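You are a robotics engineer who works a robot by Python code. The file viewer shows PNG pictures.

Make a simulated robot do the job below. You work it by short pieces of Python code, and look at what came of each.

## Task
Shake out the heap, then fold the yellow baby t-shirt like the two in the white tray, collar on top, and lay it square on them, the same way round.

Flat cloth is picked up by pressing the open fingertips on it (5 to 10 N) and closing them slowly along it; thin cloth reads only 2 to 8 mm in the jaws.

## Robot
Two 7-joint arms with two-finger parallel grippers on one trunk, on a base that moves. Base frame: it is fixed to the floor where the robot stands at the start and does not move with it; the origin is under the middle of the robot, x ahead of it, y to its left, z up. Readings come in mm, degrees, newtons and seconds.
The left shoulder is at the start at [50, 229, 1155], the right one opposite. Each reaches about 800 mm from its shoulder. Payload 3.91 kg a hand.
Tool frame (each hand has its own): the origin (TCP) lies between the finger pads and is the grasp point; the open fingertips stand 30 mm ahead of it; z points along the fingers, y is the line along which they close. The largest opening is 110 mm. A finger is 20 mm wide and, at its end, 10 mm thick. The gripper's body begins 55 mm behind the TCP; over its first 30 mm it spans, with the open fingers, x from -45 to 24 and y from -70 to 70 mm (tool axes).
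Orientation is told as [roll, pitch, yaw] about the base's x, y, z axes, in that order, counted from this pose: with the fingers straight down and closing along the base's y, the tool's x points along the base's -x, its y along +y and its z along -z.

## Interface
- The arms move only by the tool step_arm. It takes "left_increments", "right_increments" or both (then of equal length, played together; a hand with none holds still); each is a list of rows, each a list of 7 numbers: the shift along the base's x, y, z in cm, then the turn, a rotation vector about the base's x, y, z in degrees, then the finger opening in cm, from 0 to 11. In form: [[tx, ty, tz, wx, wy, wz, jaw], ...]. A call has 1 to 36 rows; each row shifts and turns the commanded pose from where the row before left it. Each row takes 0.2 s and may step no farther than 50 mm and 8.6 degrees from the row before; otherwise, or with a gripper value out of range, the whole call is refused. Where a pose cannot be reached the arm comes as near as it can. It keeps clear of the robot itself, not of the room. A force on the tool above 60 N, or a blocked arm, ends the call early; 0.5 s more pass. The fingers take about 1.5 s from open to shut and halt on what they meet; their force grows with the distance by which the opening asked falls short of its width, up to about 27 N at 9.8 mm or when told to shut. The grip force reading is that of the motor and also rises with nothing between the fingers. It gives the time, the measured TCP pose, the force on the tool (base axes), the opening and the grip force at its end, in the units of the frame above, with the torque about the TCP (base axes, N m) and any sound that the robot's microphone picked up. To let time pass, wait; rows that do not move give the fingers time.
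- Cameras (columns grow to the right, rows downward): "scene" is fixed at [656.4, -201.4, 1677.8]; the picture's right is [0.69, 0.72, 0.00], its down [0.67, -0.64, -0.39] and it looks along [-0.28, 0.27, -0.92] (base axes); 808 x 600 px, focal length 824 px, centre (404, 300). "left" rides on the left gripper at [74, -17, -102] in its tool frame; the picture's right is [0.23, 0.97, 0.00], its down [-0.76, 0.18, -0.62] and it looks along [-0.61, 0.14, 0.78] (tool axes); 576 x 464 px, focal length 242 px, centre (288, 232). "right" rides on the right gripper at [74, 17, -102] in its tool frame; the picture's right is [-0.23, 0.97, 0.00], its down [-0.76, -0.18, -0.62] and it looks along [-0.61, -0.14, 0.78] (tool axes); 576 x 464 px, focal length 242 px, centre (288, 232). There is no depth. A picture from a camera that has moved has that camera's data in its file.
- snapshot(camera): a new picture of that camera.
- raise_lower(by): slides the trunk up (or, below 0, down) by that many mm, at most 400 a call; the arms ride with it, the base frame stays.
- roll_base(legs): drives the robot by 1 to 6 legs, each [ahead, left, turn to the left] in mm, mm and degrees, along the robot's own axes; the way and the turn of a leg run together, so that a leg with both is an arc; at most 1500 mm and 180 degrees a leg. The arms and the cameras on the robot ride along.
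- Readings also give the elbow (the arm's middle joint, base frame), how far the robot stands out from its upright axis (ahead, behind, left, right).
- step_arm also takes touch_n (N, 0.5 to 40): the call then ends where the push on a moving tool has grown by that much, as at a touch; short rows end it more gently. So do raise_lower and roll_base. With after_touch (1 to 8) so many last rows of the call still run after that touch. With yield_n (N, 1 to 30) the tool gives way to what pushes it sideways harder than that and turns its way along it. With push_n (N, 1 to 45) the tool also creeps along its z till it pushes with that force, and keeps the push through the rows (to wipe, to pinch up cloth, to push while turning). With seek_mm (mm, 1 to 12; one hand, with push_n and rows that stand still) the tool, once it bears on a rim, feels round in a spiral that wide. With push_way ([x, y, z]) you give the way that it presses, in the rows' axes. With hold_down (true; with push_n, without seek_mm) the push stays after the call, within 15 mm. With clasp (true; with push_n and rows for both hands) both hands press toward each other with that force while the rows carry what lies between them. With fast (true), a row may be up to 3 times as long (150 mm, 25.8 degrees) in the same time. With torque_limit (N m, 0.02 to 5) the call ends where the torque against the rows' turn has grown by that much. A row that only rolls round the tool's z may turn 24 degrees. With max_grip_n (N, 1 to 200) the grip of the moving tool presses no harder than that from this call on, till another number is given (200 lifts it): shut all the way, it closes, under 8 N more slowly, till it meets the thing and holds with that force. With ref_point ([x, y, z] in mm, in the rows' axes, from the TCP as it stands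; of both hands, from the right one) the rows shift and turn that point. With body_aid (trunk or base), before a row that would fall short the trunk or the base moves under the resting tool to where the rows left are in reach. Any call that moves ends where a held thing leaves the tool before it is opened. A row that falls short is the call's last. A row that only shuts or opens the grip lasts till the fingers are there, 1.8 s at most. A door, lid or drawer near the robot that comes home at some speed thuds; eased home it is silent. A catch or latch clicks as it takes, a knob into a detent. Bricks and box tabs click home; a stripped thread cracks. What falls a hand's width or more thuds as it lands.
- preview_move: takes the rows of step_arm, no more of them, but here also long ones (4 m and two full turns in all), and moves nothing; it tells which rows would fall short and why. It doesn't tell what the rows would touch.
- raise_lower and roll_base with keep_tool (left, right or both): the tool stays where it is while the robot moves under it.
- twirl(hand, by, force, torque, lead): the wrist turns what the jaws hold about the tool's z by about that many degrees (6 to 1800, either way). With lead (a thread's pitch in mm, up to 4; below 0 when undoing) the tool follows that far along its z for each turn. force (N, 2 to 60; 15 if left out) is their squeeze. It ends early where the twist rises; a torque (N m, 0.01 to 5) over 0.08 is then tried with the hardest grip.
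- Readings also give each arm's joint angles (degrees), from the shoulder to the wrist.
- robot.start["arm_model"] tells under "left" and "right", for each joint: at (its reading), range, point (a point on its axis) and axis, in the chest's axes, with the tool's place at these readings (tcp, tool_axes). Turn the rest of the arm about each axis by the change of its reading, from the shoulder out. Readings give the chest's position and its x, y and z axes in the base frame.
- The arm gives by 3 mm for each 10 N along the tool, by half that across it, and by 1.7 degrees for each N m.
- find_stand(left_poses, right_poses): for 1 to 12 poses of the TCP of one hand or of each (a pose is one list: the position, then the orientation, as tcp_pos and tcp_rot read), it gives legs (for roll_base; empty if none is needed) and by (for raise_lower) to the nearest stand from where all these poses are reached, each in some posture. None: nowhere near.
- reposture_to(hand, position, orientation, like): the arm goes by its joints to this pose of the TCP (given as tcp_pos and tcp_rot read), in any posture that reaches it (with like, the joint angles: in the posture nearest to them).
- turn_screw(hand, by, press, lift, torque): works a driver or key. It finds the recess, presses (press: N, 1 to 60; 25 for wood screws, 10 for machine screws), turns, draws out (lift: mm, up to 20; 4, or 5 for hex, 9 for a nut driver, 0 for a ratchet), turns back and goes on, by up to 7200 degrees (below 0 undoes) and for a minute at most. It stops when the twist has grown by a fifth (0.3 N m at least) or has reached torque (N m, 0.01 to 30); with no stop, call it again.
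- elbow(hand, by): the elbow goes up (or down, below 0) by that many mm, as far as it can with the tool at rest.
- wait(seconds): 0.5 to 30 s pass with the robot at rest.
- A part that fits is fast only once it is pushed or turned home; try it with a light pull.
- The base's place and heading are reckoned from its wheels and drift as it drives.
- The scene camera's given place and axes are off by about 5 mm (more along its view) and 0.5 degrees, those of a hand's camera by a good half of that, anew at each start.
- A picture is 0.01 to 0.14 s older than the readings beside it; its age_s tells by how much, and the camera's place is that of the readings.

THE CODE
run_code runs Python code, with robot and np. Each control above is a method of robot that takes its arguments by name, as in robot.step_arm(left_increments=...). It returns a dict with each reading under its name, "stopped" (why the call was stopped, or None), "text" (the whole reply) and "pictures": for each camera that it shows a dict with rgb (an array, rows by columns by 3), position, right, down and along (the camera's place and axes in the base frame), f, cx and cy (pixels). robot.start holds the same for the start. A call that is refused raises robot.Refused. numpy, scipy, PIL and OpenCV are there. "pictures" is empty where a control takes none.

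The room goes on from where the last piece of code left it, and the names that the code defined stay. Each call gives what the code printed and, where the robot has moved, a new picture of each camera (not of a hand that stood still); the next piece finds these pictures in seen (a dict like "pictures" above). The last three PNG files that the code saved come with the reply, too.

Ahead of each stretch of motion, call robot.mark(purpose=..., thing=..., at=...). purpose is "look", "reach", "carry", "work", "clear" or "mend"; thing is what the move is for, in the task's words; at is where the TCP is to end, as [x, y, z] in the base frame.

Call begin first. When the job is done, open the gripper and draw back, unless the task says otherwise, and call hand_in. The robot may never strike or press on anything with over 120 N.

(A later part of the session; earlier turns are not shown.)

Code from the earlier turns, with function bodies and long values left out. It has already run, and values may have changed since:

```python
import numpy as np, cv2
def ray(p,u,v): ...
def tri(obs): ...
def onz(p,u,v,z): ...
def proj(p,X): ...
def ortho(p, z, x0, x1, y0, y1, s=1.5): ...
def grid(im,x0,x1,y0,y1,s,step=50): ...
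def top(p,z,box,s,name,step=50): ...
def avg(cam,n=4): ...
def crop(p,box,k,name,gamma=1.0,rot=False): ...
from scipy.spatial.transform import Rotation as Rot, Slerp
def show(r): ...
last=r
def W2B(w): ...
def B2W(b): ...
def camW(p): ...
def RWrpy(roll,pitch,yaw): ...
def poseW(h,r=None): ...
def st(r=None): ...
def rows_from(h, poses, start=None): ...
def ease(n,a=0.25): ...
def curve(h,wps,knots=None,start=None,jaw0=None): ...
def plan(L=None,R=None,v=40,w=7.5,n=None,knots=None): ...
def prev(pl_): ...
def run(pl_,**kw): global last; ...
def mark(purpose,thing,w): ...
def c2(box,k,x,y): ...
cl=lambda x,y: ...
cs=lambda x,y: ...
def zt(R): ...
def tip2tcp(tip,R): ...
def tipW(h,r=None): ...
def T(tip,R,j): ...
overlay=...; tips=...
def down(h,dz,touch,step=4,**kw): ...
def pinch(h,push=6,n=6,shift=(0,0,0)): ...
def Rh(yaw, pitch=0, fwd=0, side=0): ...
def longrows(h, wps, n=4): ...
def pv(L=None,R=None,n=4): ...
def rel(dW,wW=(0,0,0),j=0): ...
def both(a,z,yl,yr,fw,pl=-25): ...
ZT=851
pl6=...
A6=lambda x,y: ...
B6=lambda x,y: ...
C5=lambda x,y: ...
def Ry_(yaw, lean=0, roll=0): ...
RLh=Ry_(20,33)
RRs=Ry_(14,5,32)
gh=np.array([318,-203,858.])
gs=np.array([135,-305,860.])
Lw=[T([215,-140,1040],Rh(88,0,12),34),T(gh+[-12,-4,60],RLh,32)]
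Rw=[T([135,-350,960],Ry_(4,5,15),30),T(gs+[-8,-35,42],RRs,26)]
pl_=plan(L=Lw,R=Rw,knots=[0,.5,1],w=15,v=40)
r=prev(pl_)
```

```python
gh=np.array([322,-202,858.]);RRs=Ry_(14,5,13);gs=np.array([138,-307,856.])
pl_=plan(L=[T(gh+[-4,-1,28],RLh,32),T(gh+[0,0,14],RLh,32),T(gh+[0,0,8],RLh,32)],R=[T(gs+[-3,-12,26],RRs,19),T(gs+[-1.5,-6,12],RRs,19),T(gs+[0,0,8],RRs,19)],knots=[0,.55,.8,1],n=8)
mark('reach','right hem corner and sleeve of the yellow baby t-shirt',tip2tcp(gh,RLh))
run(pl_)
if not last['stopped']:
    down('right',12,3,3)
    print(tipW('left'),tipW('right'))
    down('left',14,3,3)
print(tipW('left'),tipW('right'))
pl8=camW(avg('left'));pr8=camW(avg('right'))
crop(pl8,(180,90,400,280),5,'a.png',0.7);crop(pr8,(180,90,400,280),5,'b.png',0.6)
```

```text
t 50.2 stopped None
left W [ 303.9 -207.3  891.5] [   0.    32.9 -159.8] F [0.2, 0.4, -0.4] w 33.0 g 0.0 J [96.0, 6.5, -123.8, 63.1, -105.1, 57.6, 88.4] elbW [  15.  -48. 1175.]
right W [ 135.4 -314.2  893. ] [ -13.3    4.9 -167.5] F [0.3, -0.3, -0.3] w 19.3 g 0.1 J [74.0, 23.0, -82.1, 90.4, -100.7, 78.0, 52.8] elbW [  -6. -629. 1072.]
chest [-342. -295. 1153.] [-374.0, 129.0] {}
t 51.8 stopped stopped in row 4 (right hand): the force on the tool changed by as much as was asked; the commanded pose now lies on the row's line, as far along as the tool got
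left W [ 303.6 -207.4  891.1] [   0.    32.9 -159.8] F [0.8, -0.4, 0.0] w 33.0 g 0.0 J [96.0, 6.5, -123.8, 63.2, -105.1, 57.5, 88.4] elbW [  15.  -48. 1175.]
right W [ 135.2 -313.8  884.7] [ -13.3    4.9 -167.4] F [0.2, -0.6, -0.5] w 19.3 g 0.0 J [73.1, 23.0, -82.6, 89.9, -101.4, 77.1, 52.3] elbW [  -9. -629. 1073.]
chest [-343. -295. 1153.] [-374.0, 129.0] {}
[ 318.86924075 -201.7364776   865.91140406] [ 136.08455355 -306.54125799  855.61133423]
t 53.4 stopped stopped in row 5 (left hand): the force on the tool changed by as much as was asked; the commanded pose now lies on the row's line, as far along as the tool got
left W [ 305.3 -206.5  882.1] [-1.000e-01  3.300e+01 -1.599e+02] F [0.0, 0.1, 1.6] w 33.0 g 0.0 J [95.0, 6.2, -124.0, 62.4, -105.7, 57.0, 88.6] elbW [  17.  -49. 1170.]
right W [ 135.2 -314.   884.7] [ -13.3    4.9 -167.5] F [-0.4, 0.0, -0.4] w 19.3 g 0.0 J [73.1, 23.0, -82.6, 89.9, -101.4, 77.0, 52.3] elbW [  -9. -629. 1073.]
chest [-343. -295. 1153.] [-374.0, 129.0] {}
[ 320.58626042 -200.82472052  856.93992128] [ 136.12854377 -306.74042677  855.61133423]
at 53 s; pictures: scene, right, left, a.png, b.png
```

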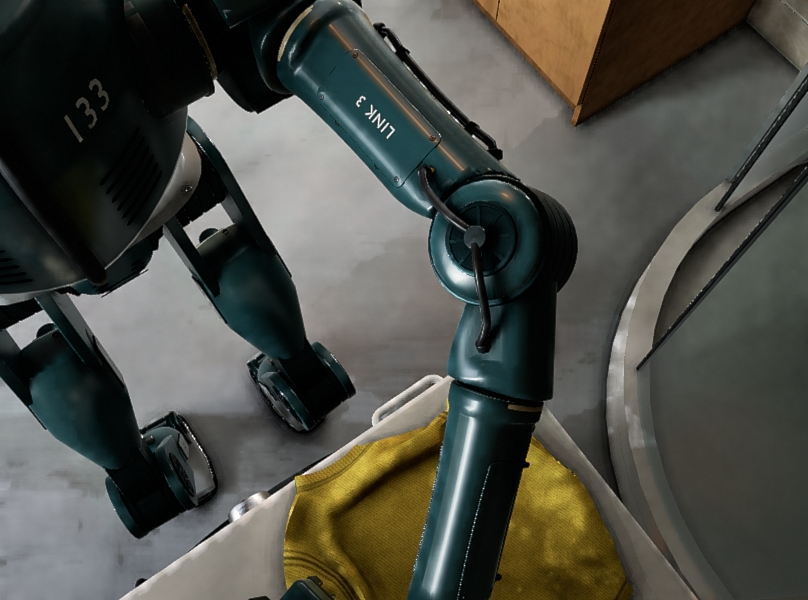

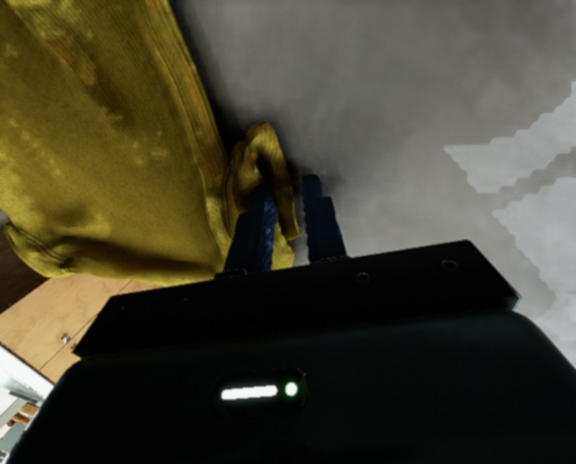

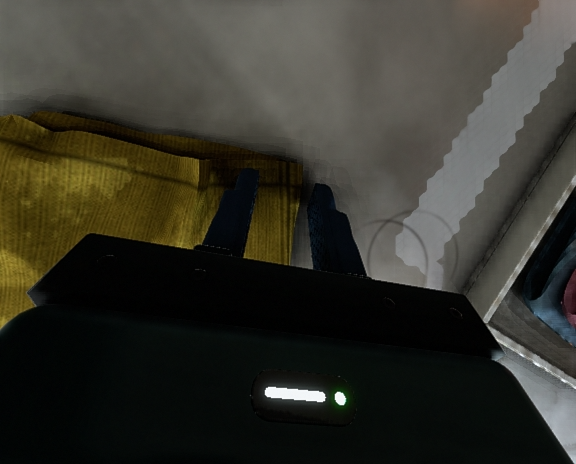

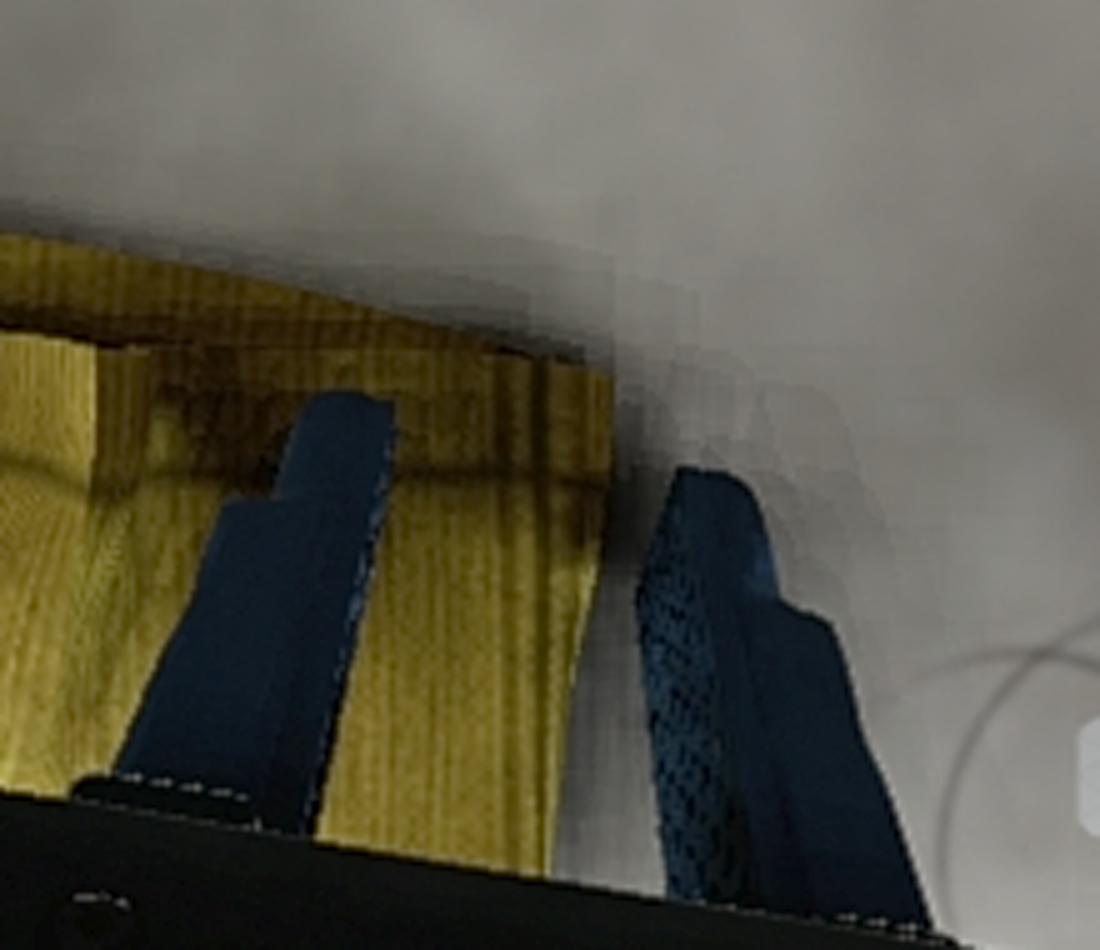

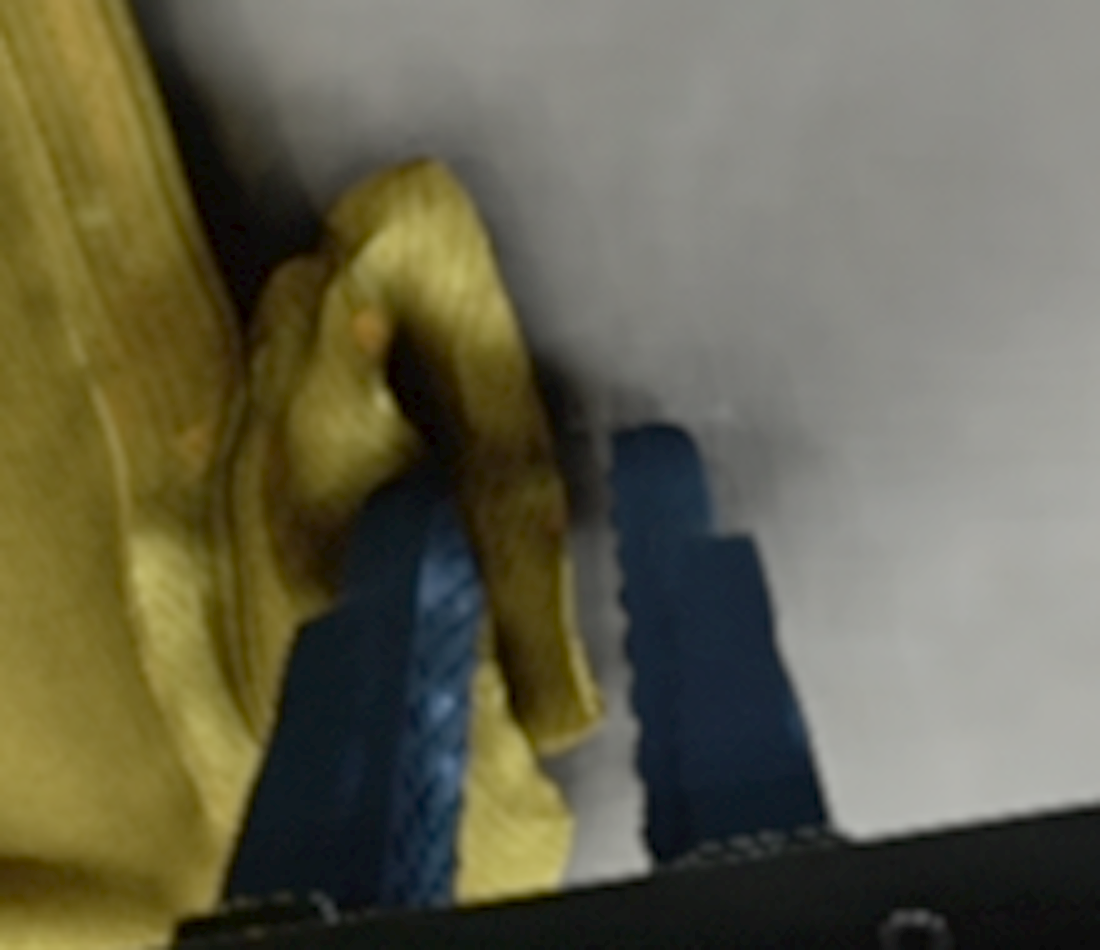

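```python
mark('work','pinch the right sleeve and hem corner of the yellow baby t-shirt',poseW('left')[0])
run({'right_increments':[[0,0,0,0,0,0,j] for j in (1.2,0.5,0)]})
pinch('left',5,5)
pl8=camW(avg('left'));pr8=camW(avg('right'))
crop(pl8,(180,90,400,280),5,'a.png',0.6);crop(pr8,(180,90,400,280),5,'b.png',0.6)
print(tipW('left'),tipW('right'))
```

```text
t 59.3 stopped None
left W [ 305.3 -206.5  882.1] [-1.000e-01  3.300e+01 -1.598e+02] F [1.4, 0.3, 1.7] w 33.0 g 0.0 J [95.0, 6.2, -124.0, 62.4, -105.7, 57.0, 88.6] elbW [  17.  -49. 1170.]
right W [ 134.8 -313.6  885.5] [ -13.3    5.  -167.5] F [-0.2, 0.6, 1.0] w 1.6 g 26.8 J [73.1, 23.0, -82.5, 90.0, -101.4, 77.1, 52.4] elbW [  -8. -627. 1069.]
chest [-343. -295. 1153.] [-374.0, 129.0] {}
t 62.7 stopped None
left W [ 307.9 -205.7  882.4] [-1.000e-01  3.330e+01 -1.597e+02] F [-0.4, 0.1, 5.5] w 2.9 g 27.4 J [94.7, 6.0, -124.0, 61.6, -106.0, 56.8, 88.4] elbW [  16.  -49. 1168.]
right W [ 134.5 -313.7  885.6] [ -13.3    5.  -167.5] F [0.1, -0.5, 1.1] w 1.6 g 26.8 J [73.1, 23.0, -82.5, 90.0, -101.4, 77.1, 52.4] elbW [  -8. -627. 1069.]
chest [-342. -295. 1152.] [-374.0, 129.0] {}
[ 323.29392462 -199.90818225  857.32581735] [ 135.52291911 -306.42822445  856.515731  ]
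at 63 s; pictures: scene, right, left, a.png, b.png
```

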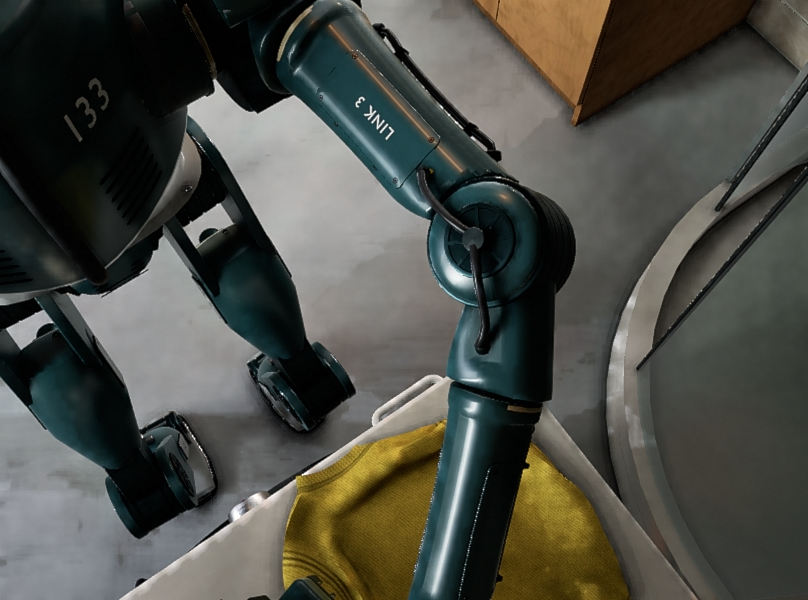

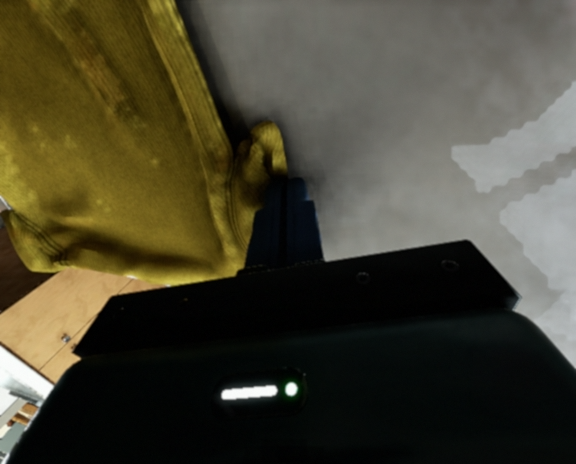

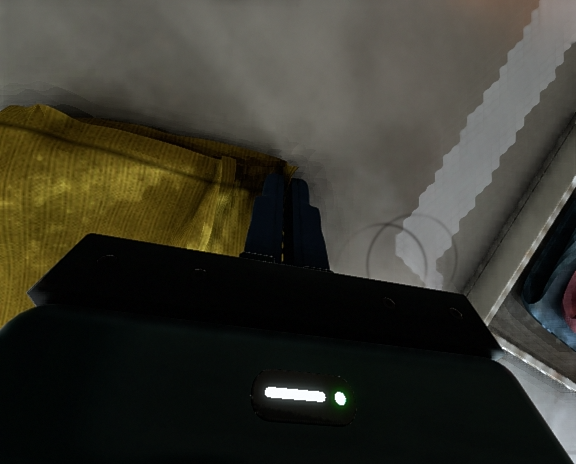

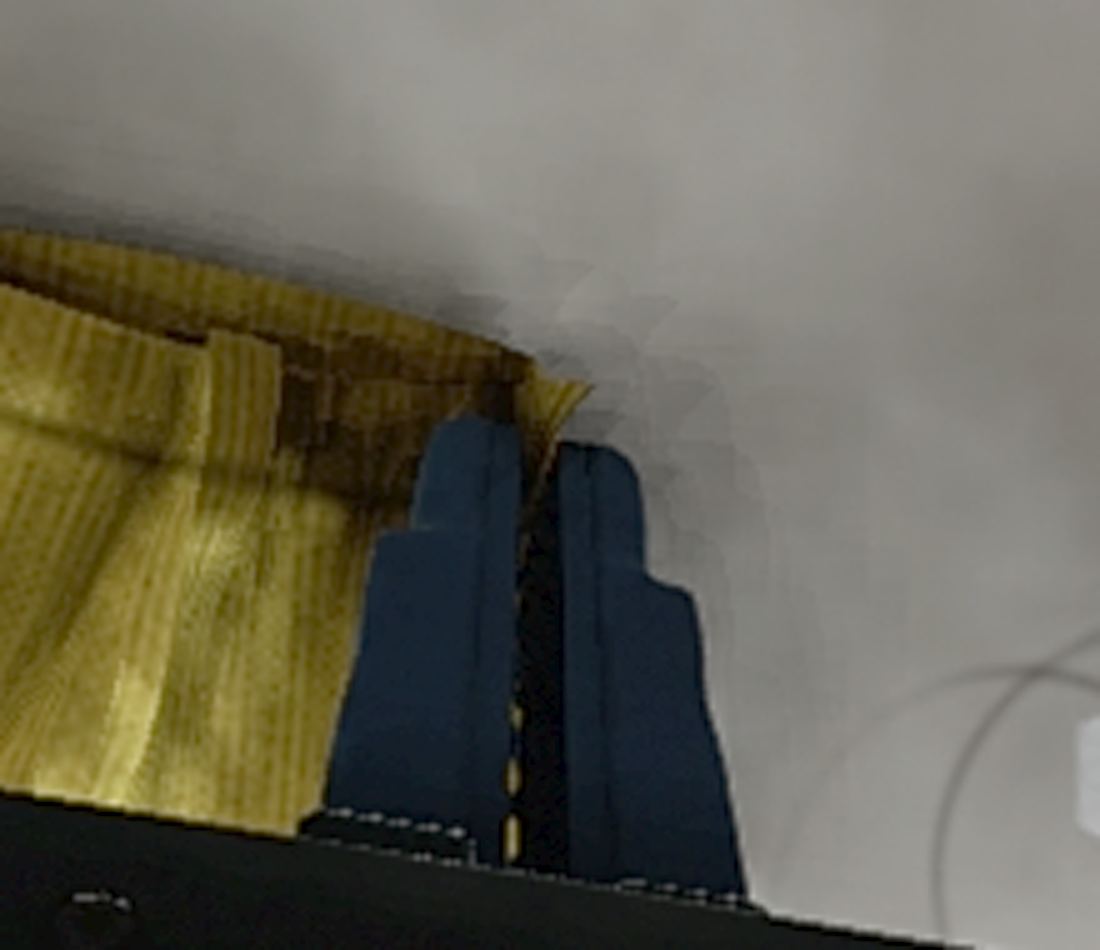

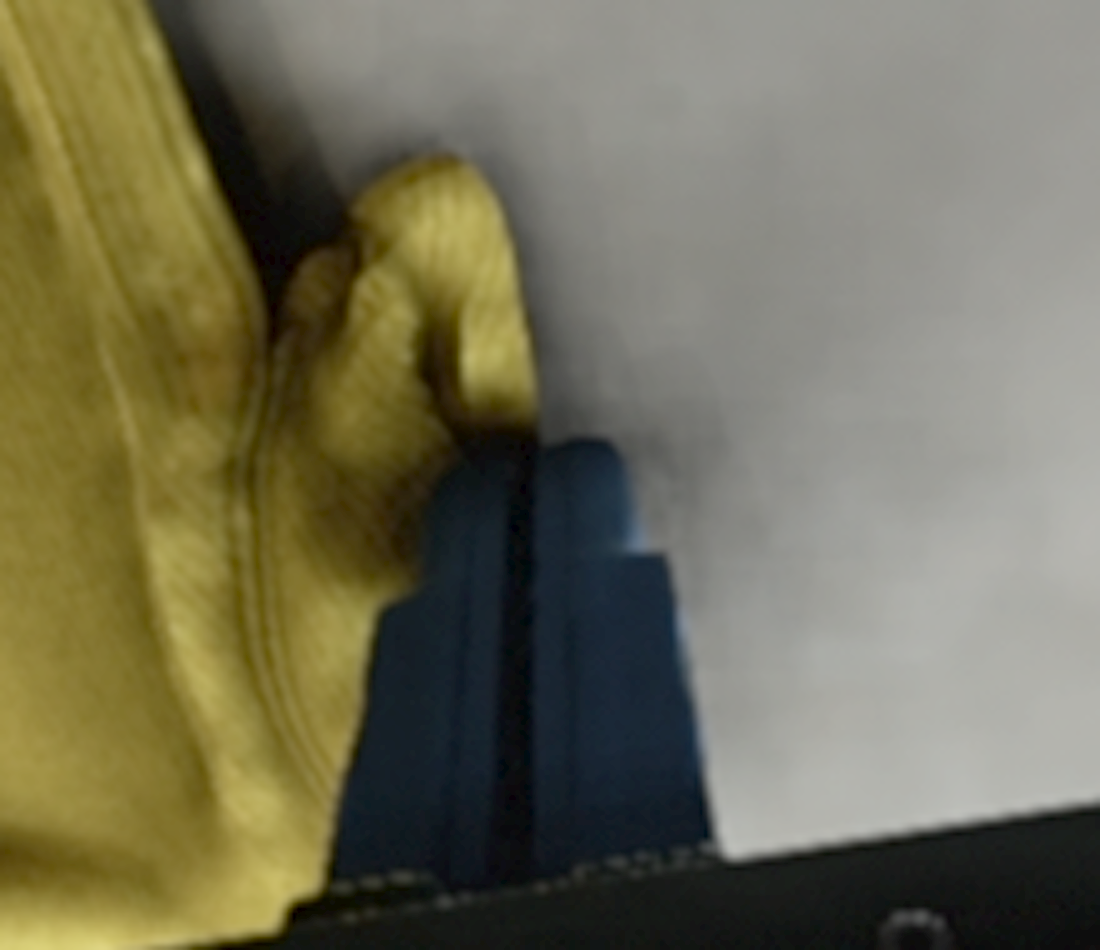

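```python
Lw=[T([326,-215,876],Ry_(18,33,-3),0),T([340,-285,884],Ry_(8,33,-10),0),T([340,-352,887],Ry_(0,33,-15),0)]
Rw=[T([135,-325,874],Ry_(14,5,16),0),T([130,-380,878],Ry_(12,5,22),0),T([124,-430,878],Ry_(10,5,28),0)]
pl_=plan(L=Lw,R=Rw,knots=[0,.16,.6,1],v=18)
r=prev(pl_)
if 'every row' in r['text']:
    mark('work','spread the yellow baby t-shirt flat',Lw[-1][0])
    run(pl_)
    ps9=camW(avg('scene'));pl9=camW(avg('left'));pr9=camW(avg('right'))
    box=(-50,420,-480,30)
    top(ps9,ZT+5,box,2,'a.png');top(pr9,ZT+5,box,2,'b.png');top(pl9,ZT+5,box,2,'c.png')
    print(tipW('left'),tipW('right'))
```

```text
11 rows: every row is in reach
t 65.4 stopped None
left W [ 322.7 -345.6  908.4] [  17.7   31.4 -171. ] F [-0.1, 0.1, 0.3] w 2.9 g 27.3 J [89.3, -2.7, -111.4, 48.2, -98.2, 43.4, 65.2] elbW [  16.  -97. 1142.]
right W [ 124.6 -446.1  902.7] [ -27.9    4.3 -172.3] F [-0.3, -0.3, 0.4] w 1.6 g 26.9 J [65.5, 49.0, -72.4, 99.8, -86.5, 70.4, 36.4] elbW [ -90. -747. 1070.]
chest [-342. -295. 1154.] [-374.0, 129.0] {}
[ 338.86601365 -352.24741851  884.00565099] [ 124.70838607 -431.91977869  876.26166156]
at 65 s; pictures: scene, right, left, a.png, b.png, c.png
```

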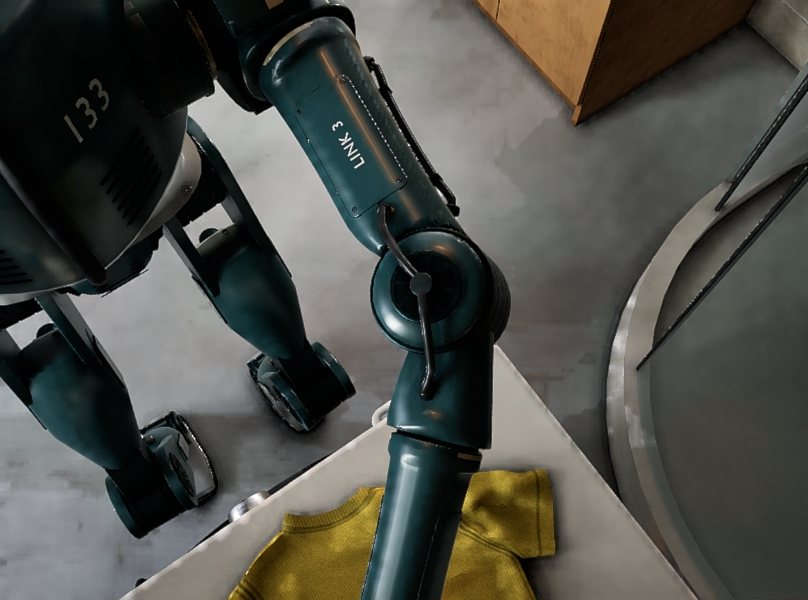

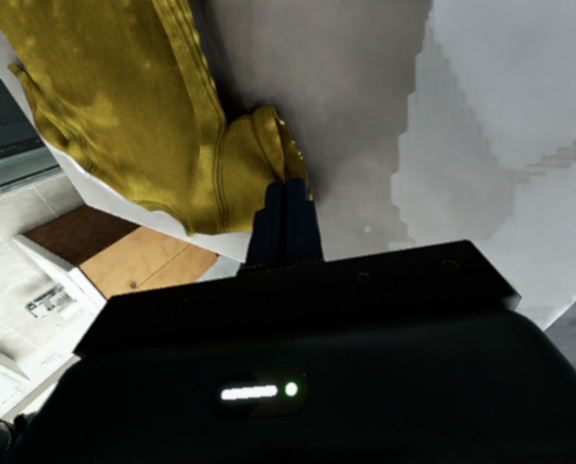

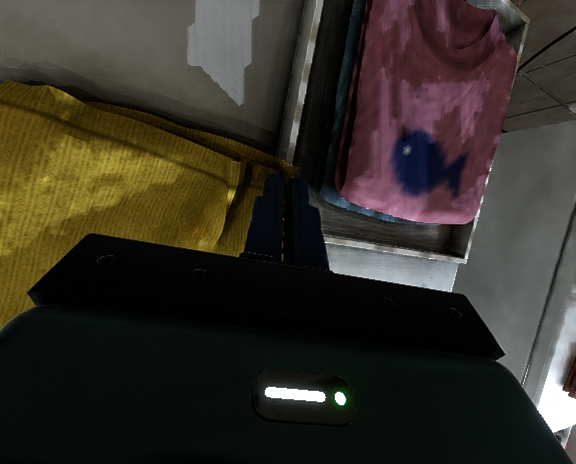

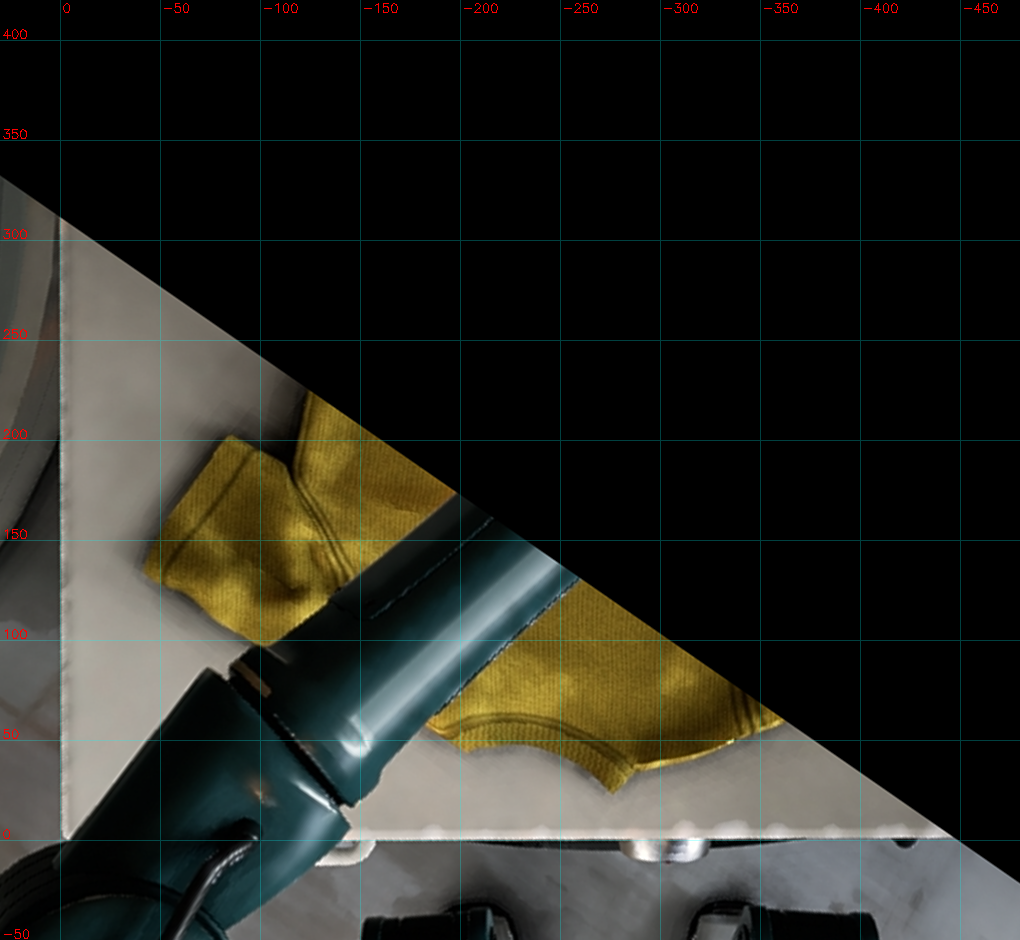

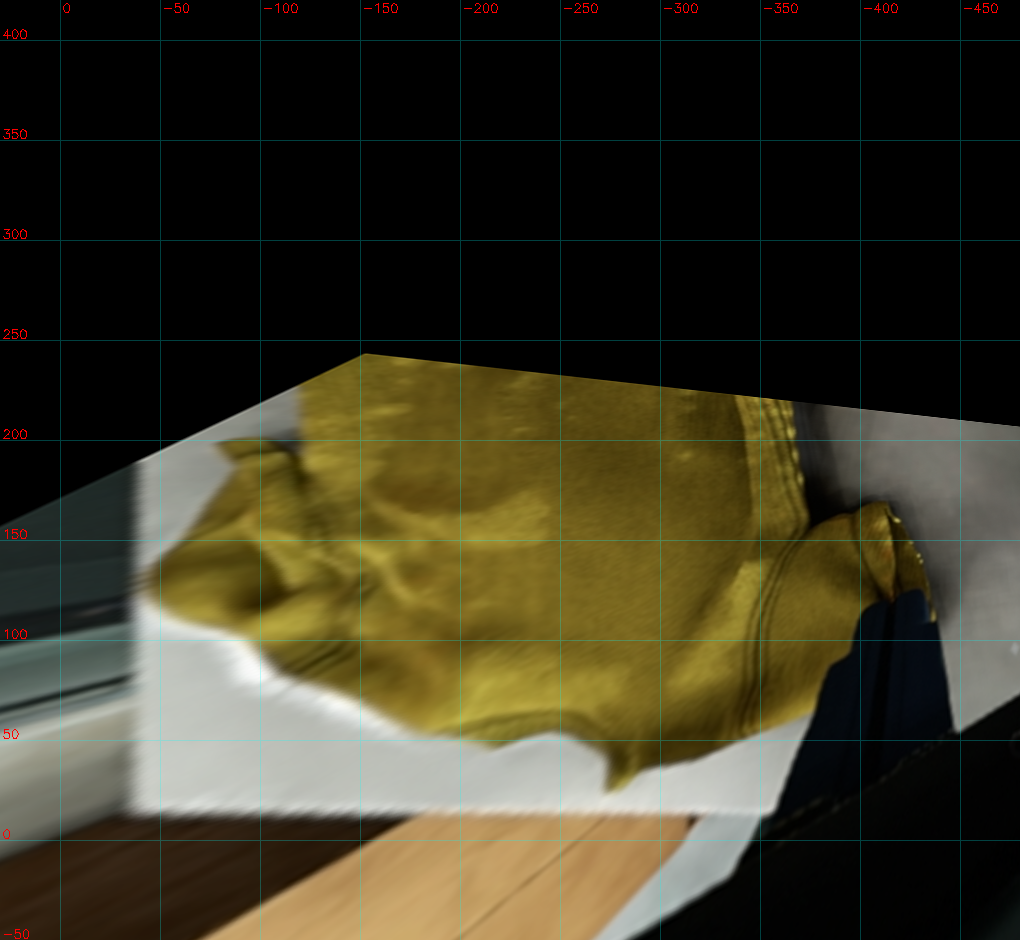

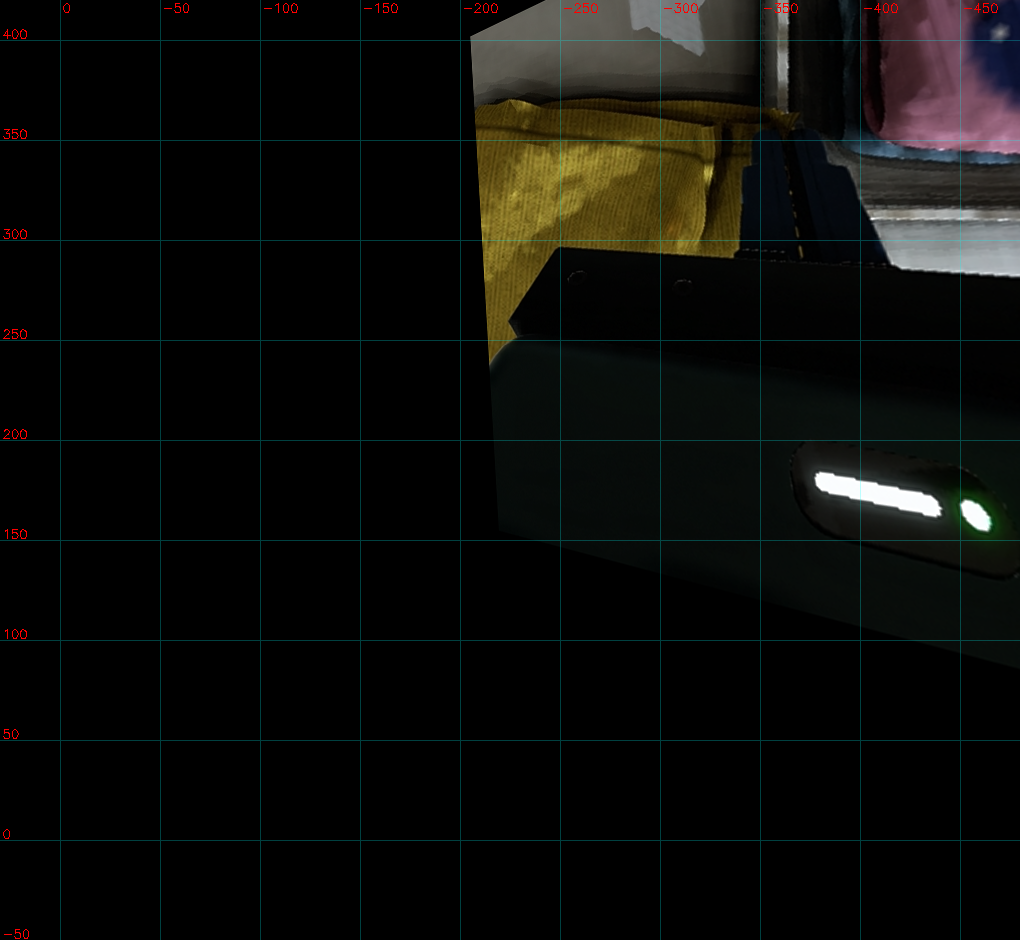

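```python
crop(pr9,(180,80,340,250),6,'a.png',0.6);crop(pl9,(280,0,550,270),4,'b.png',0.65)
top(pl9,888,(300,560,-580,-330),4,'c.png',20)
```

```text
at 65 s; pictures: a.png, b.png, c.png
```

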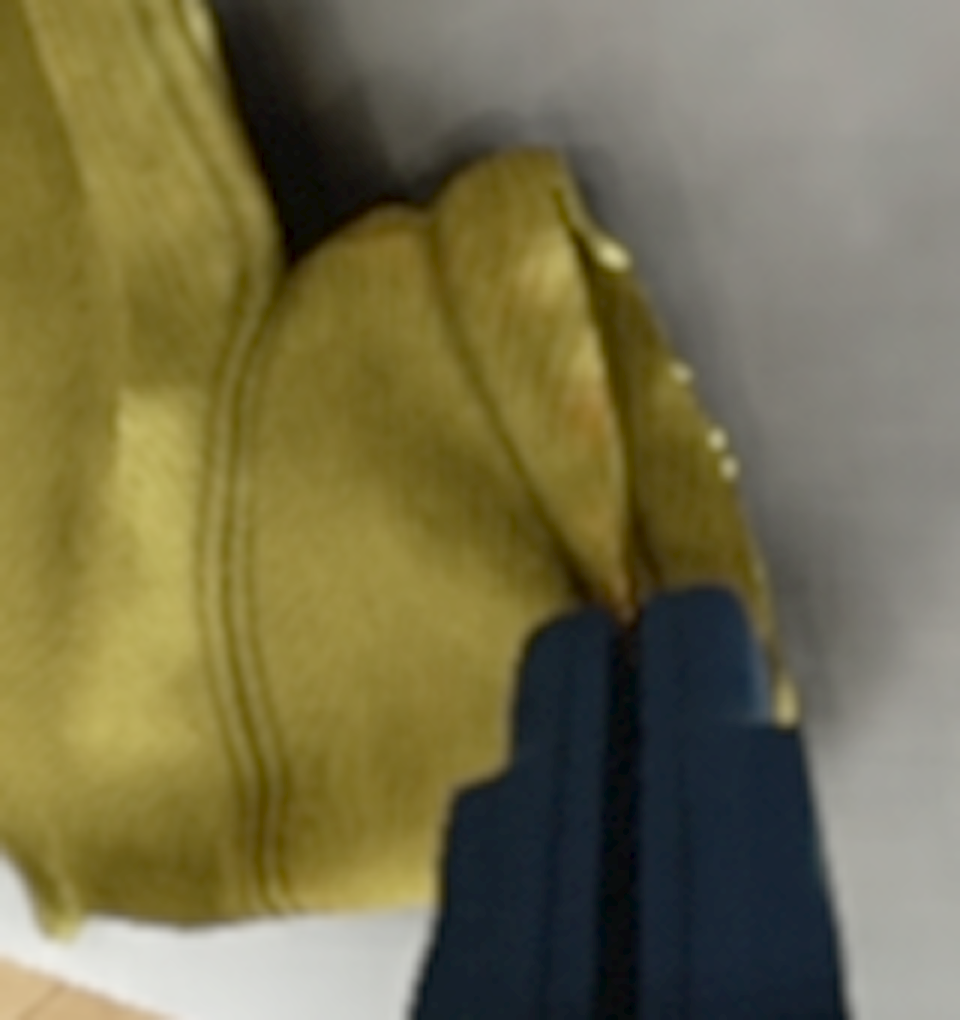

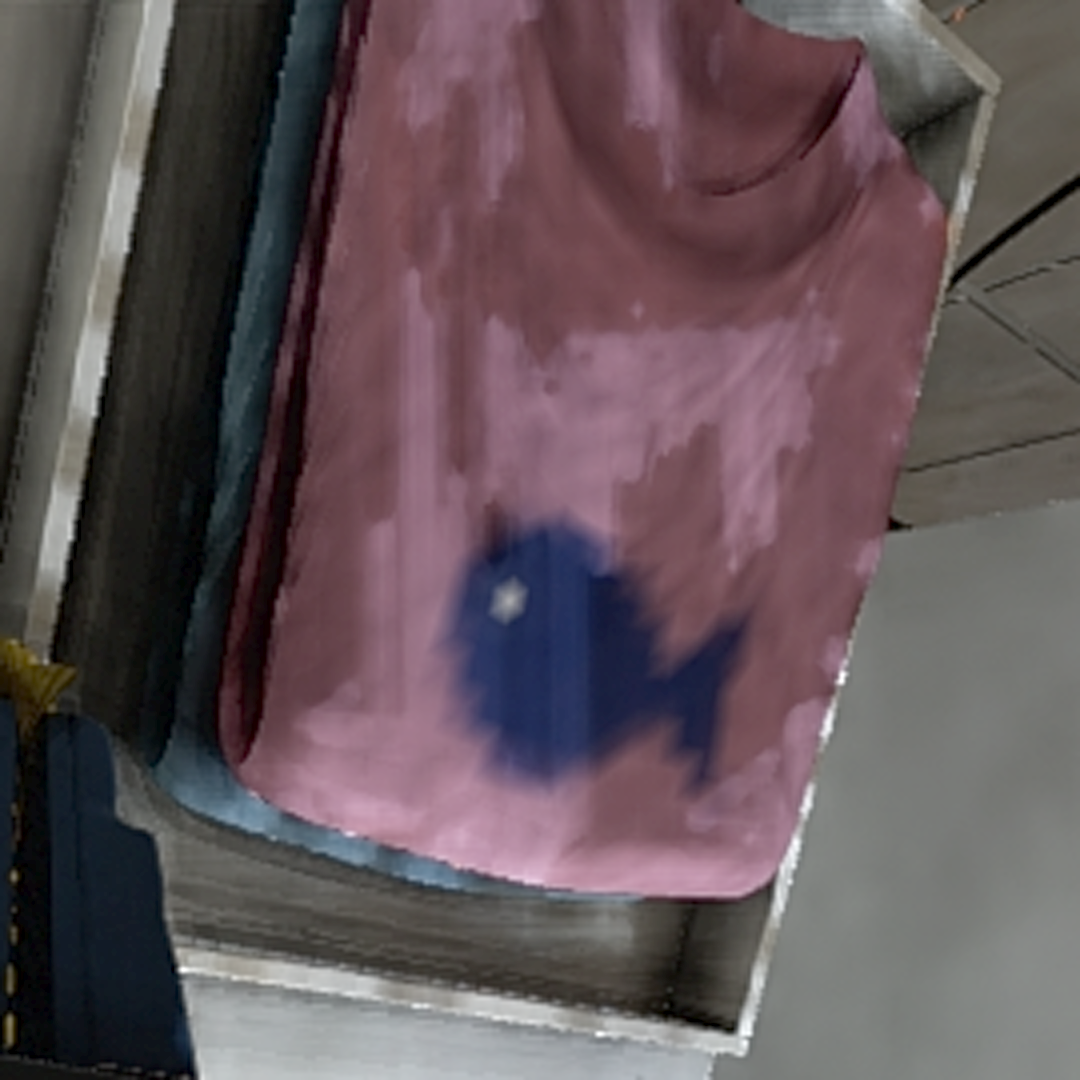

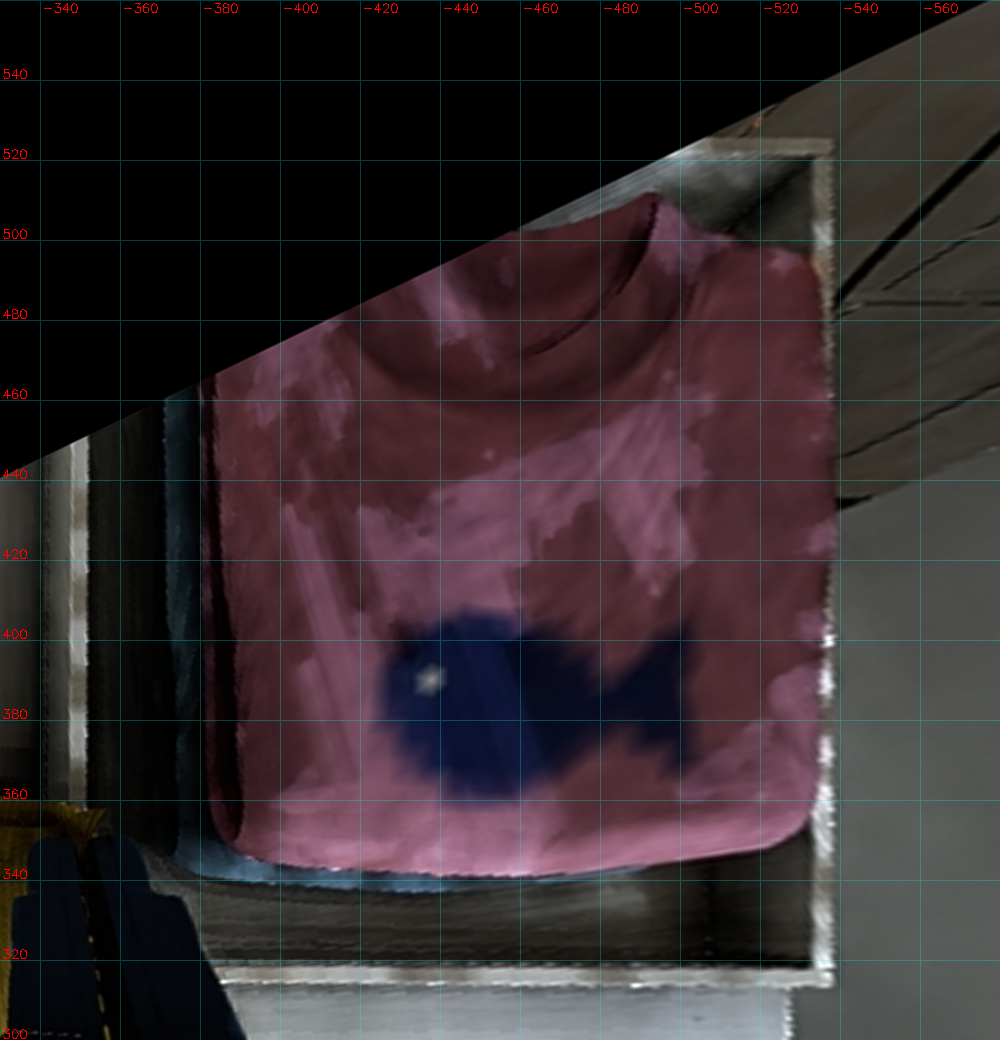

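```python
def arc(h,end,Rend,H,j=0,pw=1.0):
    p0=tipW(h);Rs=Slerp([0,1],Rot.concatenate([poseW(h)[1],Rend]));end=np.array(end,float)
    def f(s):
        s=float(np.clip(s,0,1));u=(1-np.cos(np.pi*s))/2;u=0.75*u+0.25*s
        p=p0+(end-p0)*u+np.array([0,0,H*np.sin(np.pi*s)**pw]);R=Rs(s)
        return tip2tcp(p,R),R,j
    return f
eL=[343,-286,873];eR=[141,-204,872]
for ReR in [Ry_(-22,12,22),Ry_(-15,16,28),Ry_(0,20,25)]:
    pl_=plan(L=arc('left',eL,Ry_(-2,27,-28),22),R=arc('right',eR,ReR,75),n=16)
    r=prev(pl_)
    if 'every row' in r['text']:
        mark('work','fold the right side of the yellow baby t-shirt in',tip2tcp(eR,ReR))
        run(pl_)
        ps10=camW(avg('scene'));pl10=camW(avg('left'));pr10=camW(avg('right'))
        box=(-50,420,-480,30)
        top(ps10,ZT+7,box,2,'a.png');top(pr10,ZT+7,box,2,'b.png');top(pl10,ZT+7,box,2,'c.png')
        print(tipW('left'),tipW('right'));break
```

```text
16 rows: every row is in reach
t 68.9 stopped None
left W [ 330.5 -273.4  895.2] [  30.8   23.6 -168.6] F [0.2, -0.3, 1.2] w 2.9 g 27.3 J [83.3, 12.4, -100.3, 52.4, -83.9, 38.9, 42.8] elbW [  12.  -20. 1112.]
right W [ 131.3 -210.1  900.4] [-22.4  11.3 153.5] F [0.1, 0.0, 0.1] w 1.5 g 27.5 J [73.2, 9.4, -85.3, 91.9, -124.0, 74.5, 107.9] elbW [   5. -555. 1065.]
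chest [-342. -295. 1153.] [-374.0, 129.0] {}
[ 343.68140079 -286.37797275  871.58643493] [ 141.25573821 -202.3428774   873.20129821]
at 69 s; pictures: scene, right, left, a.png, b.png, c.png
```

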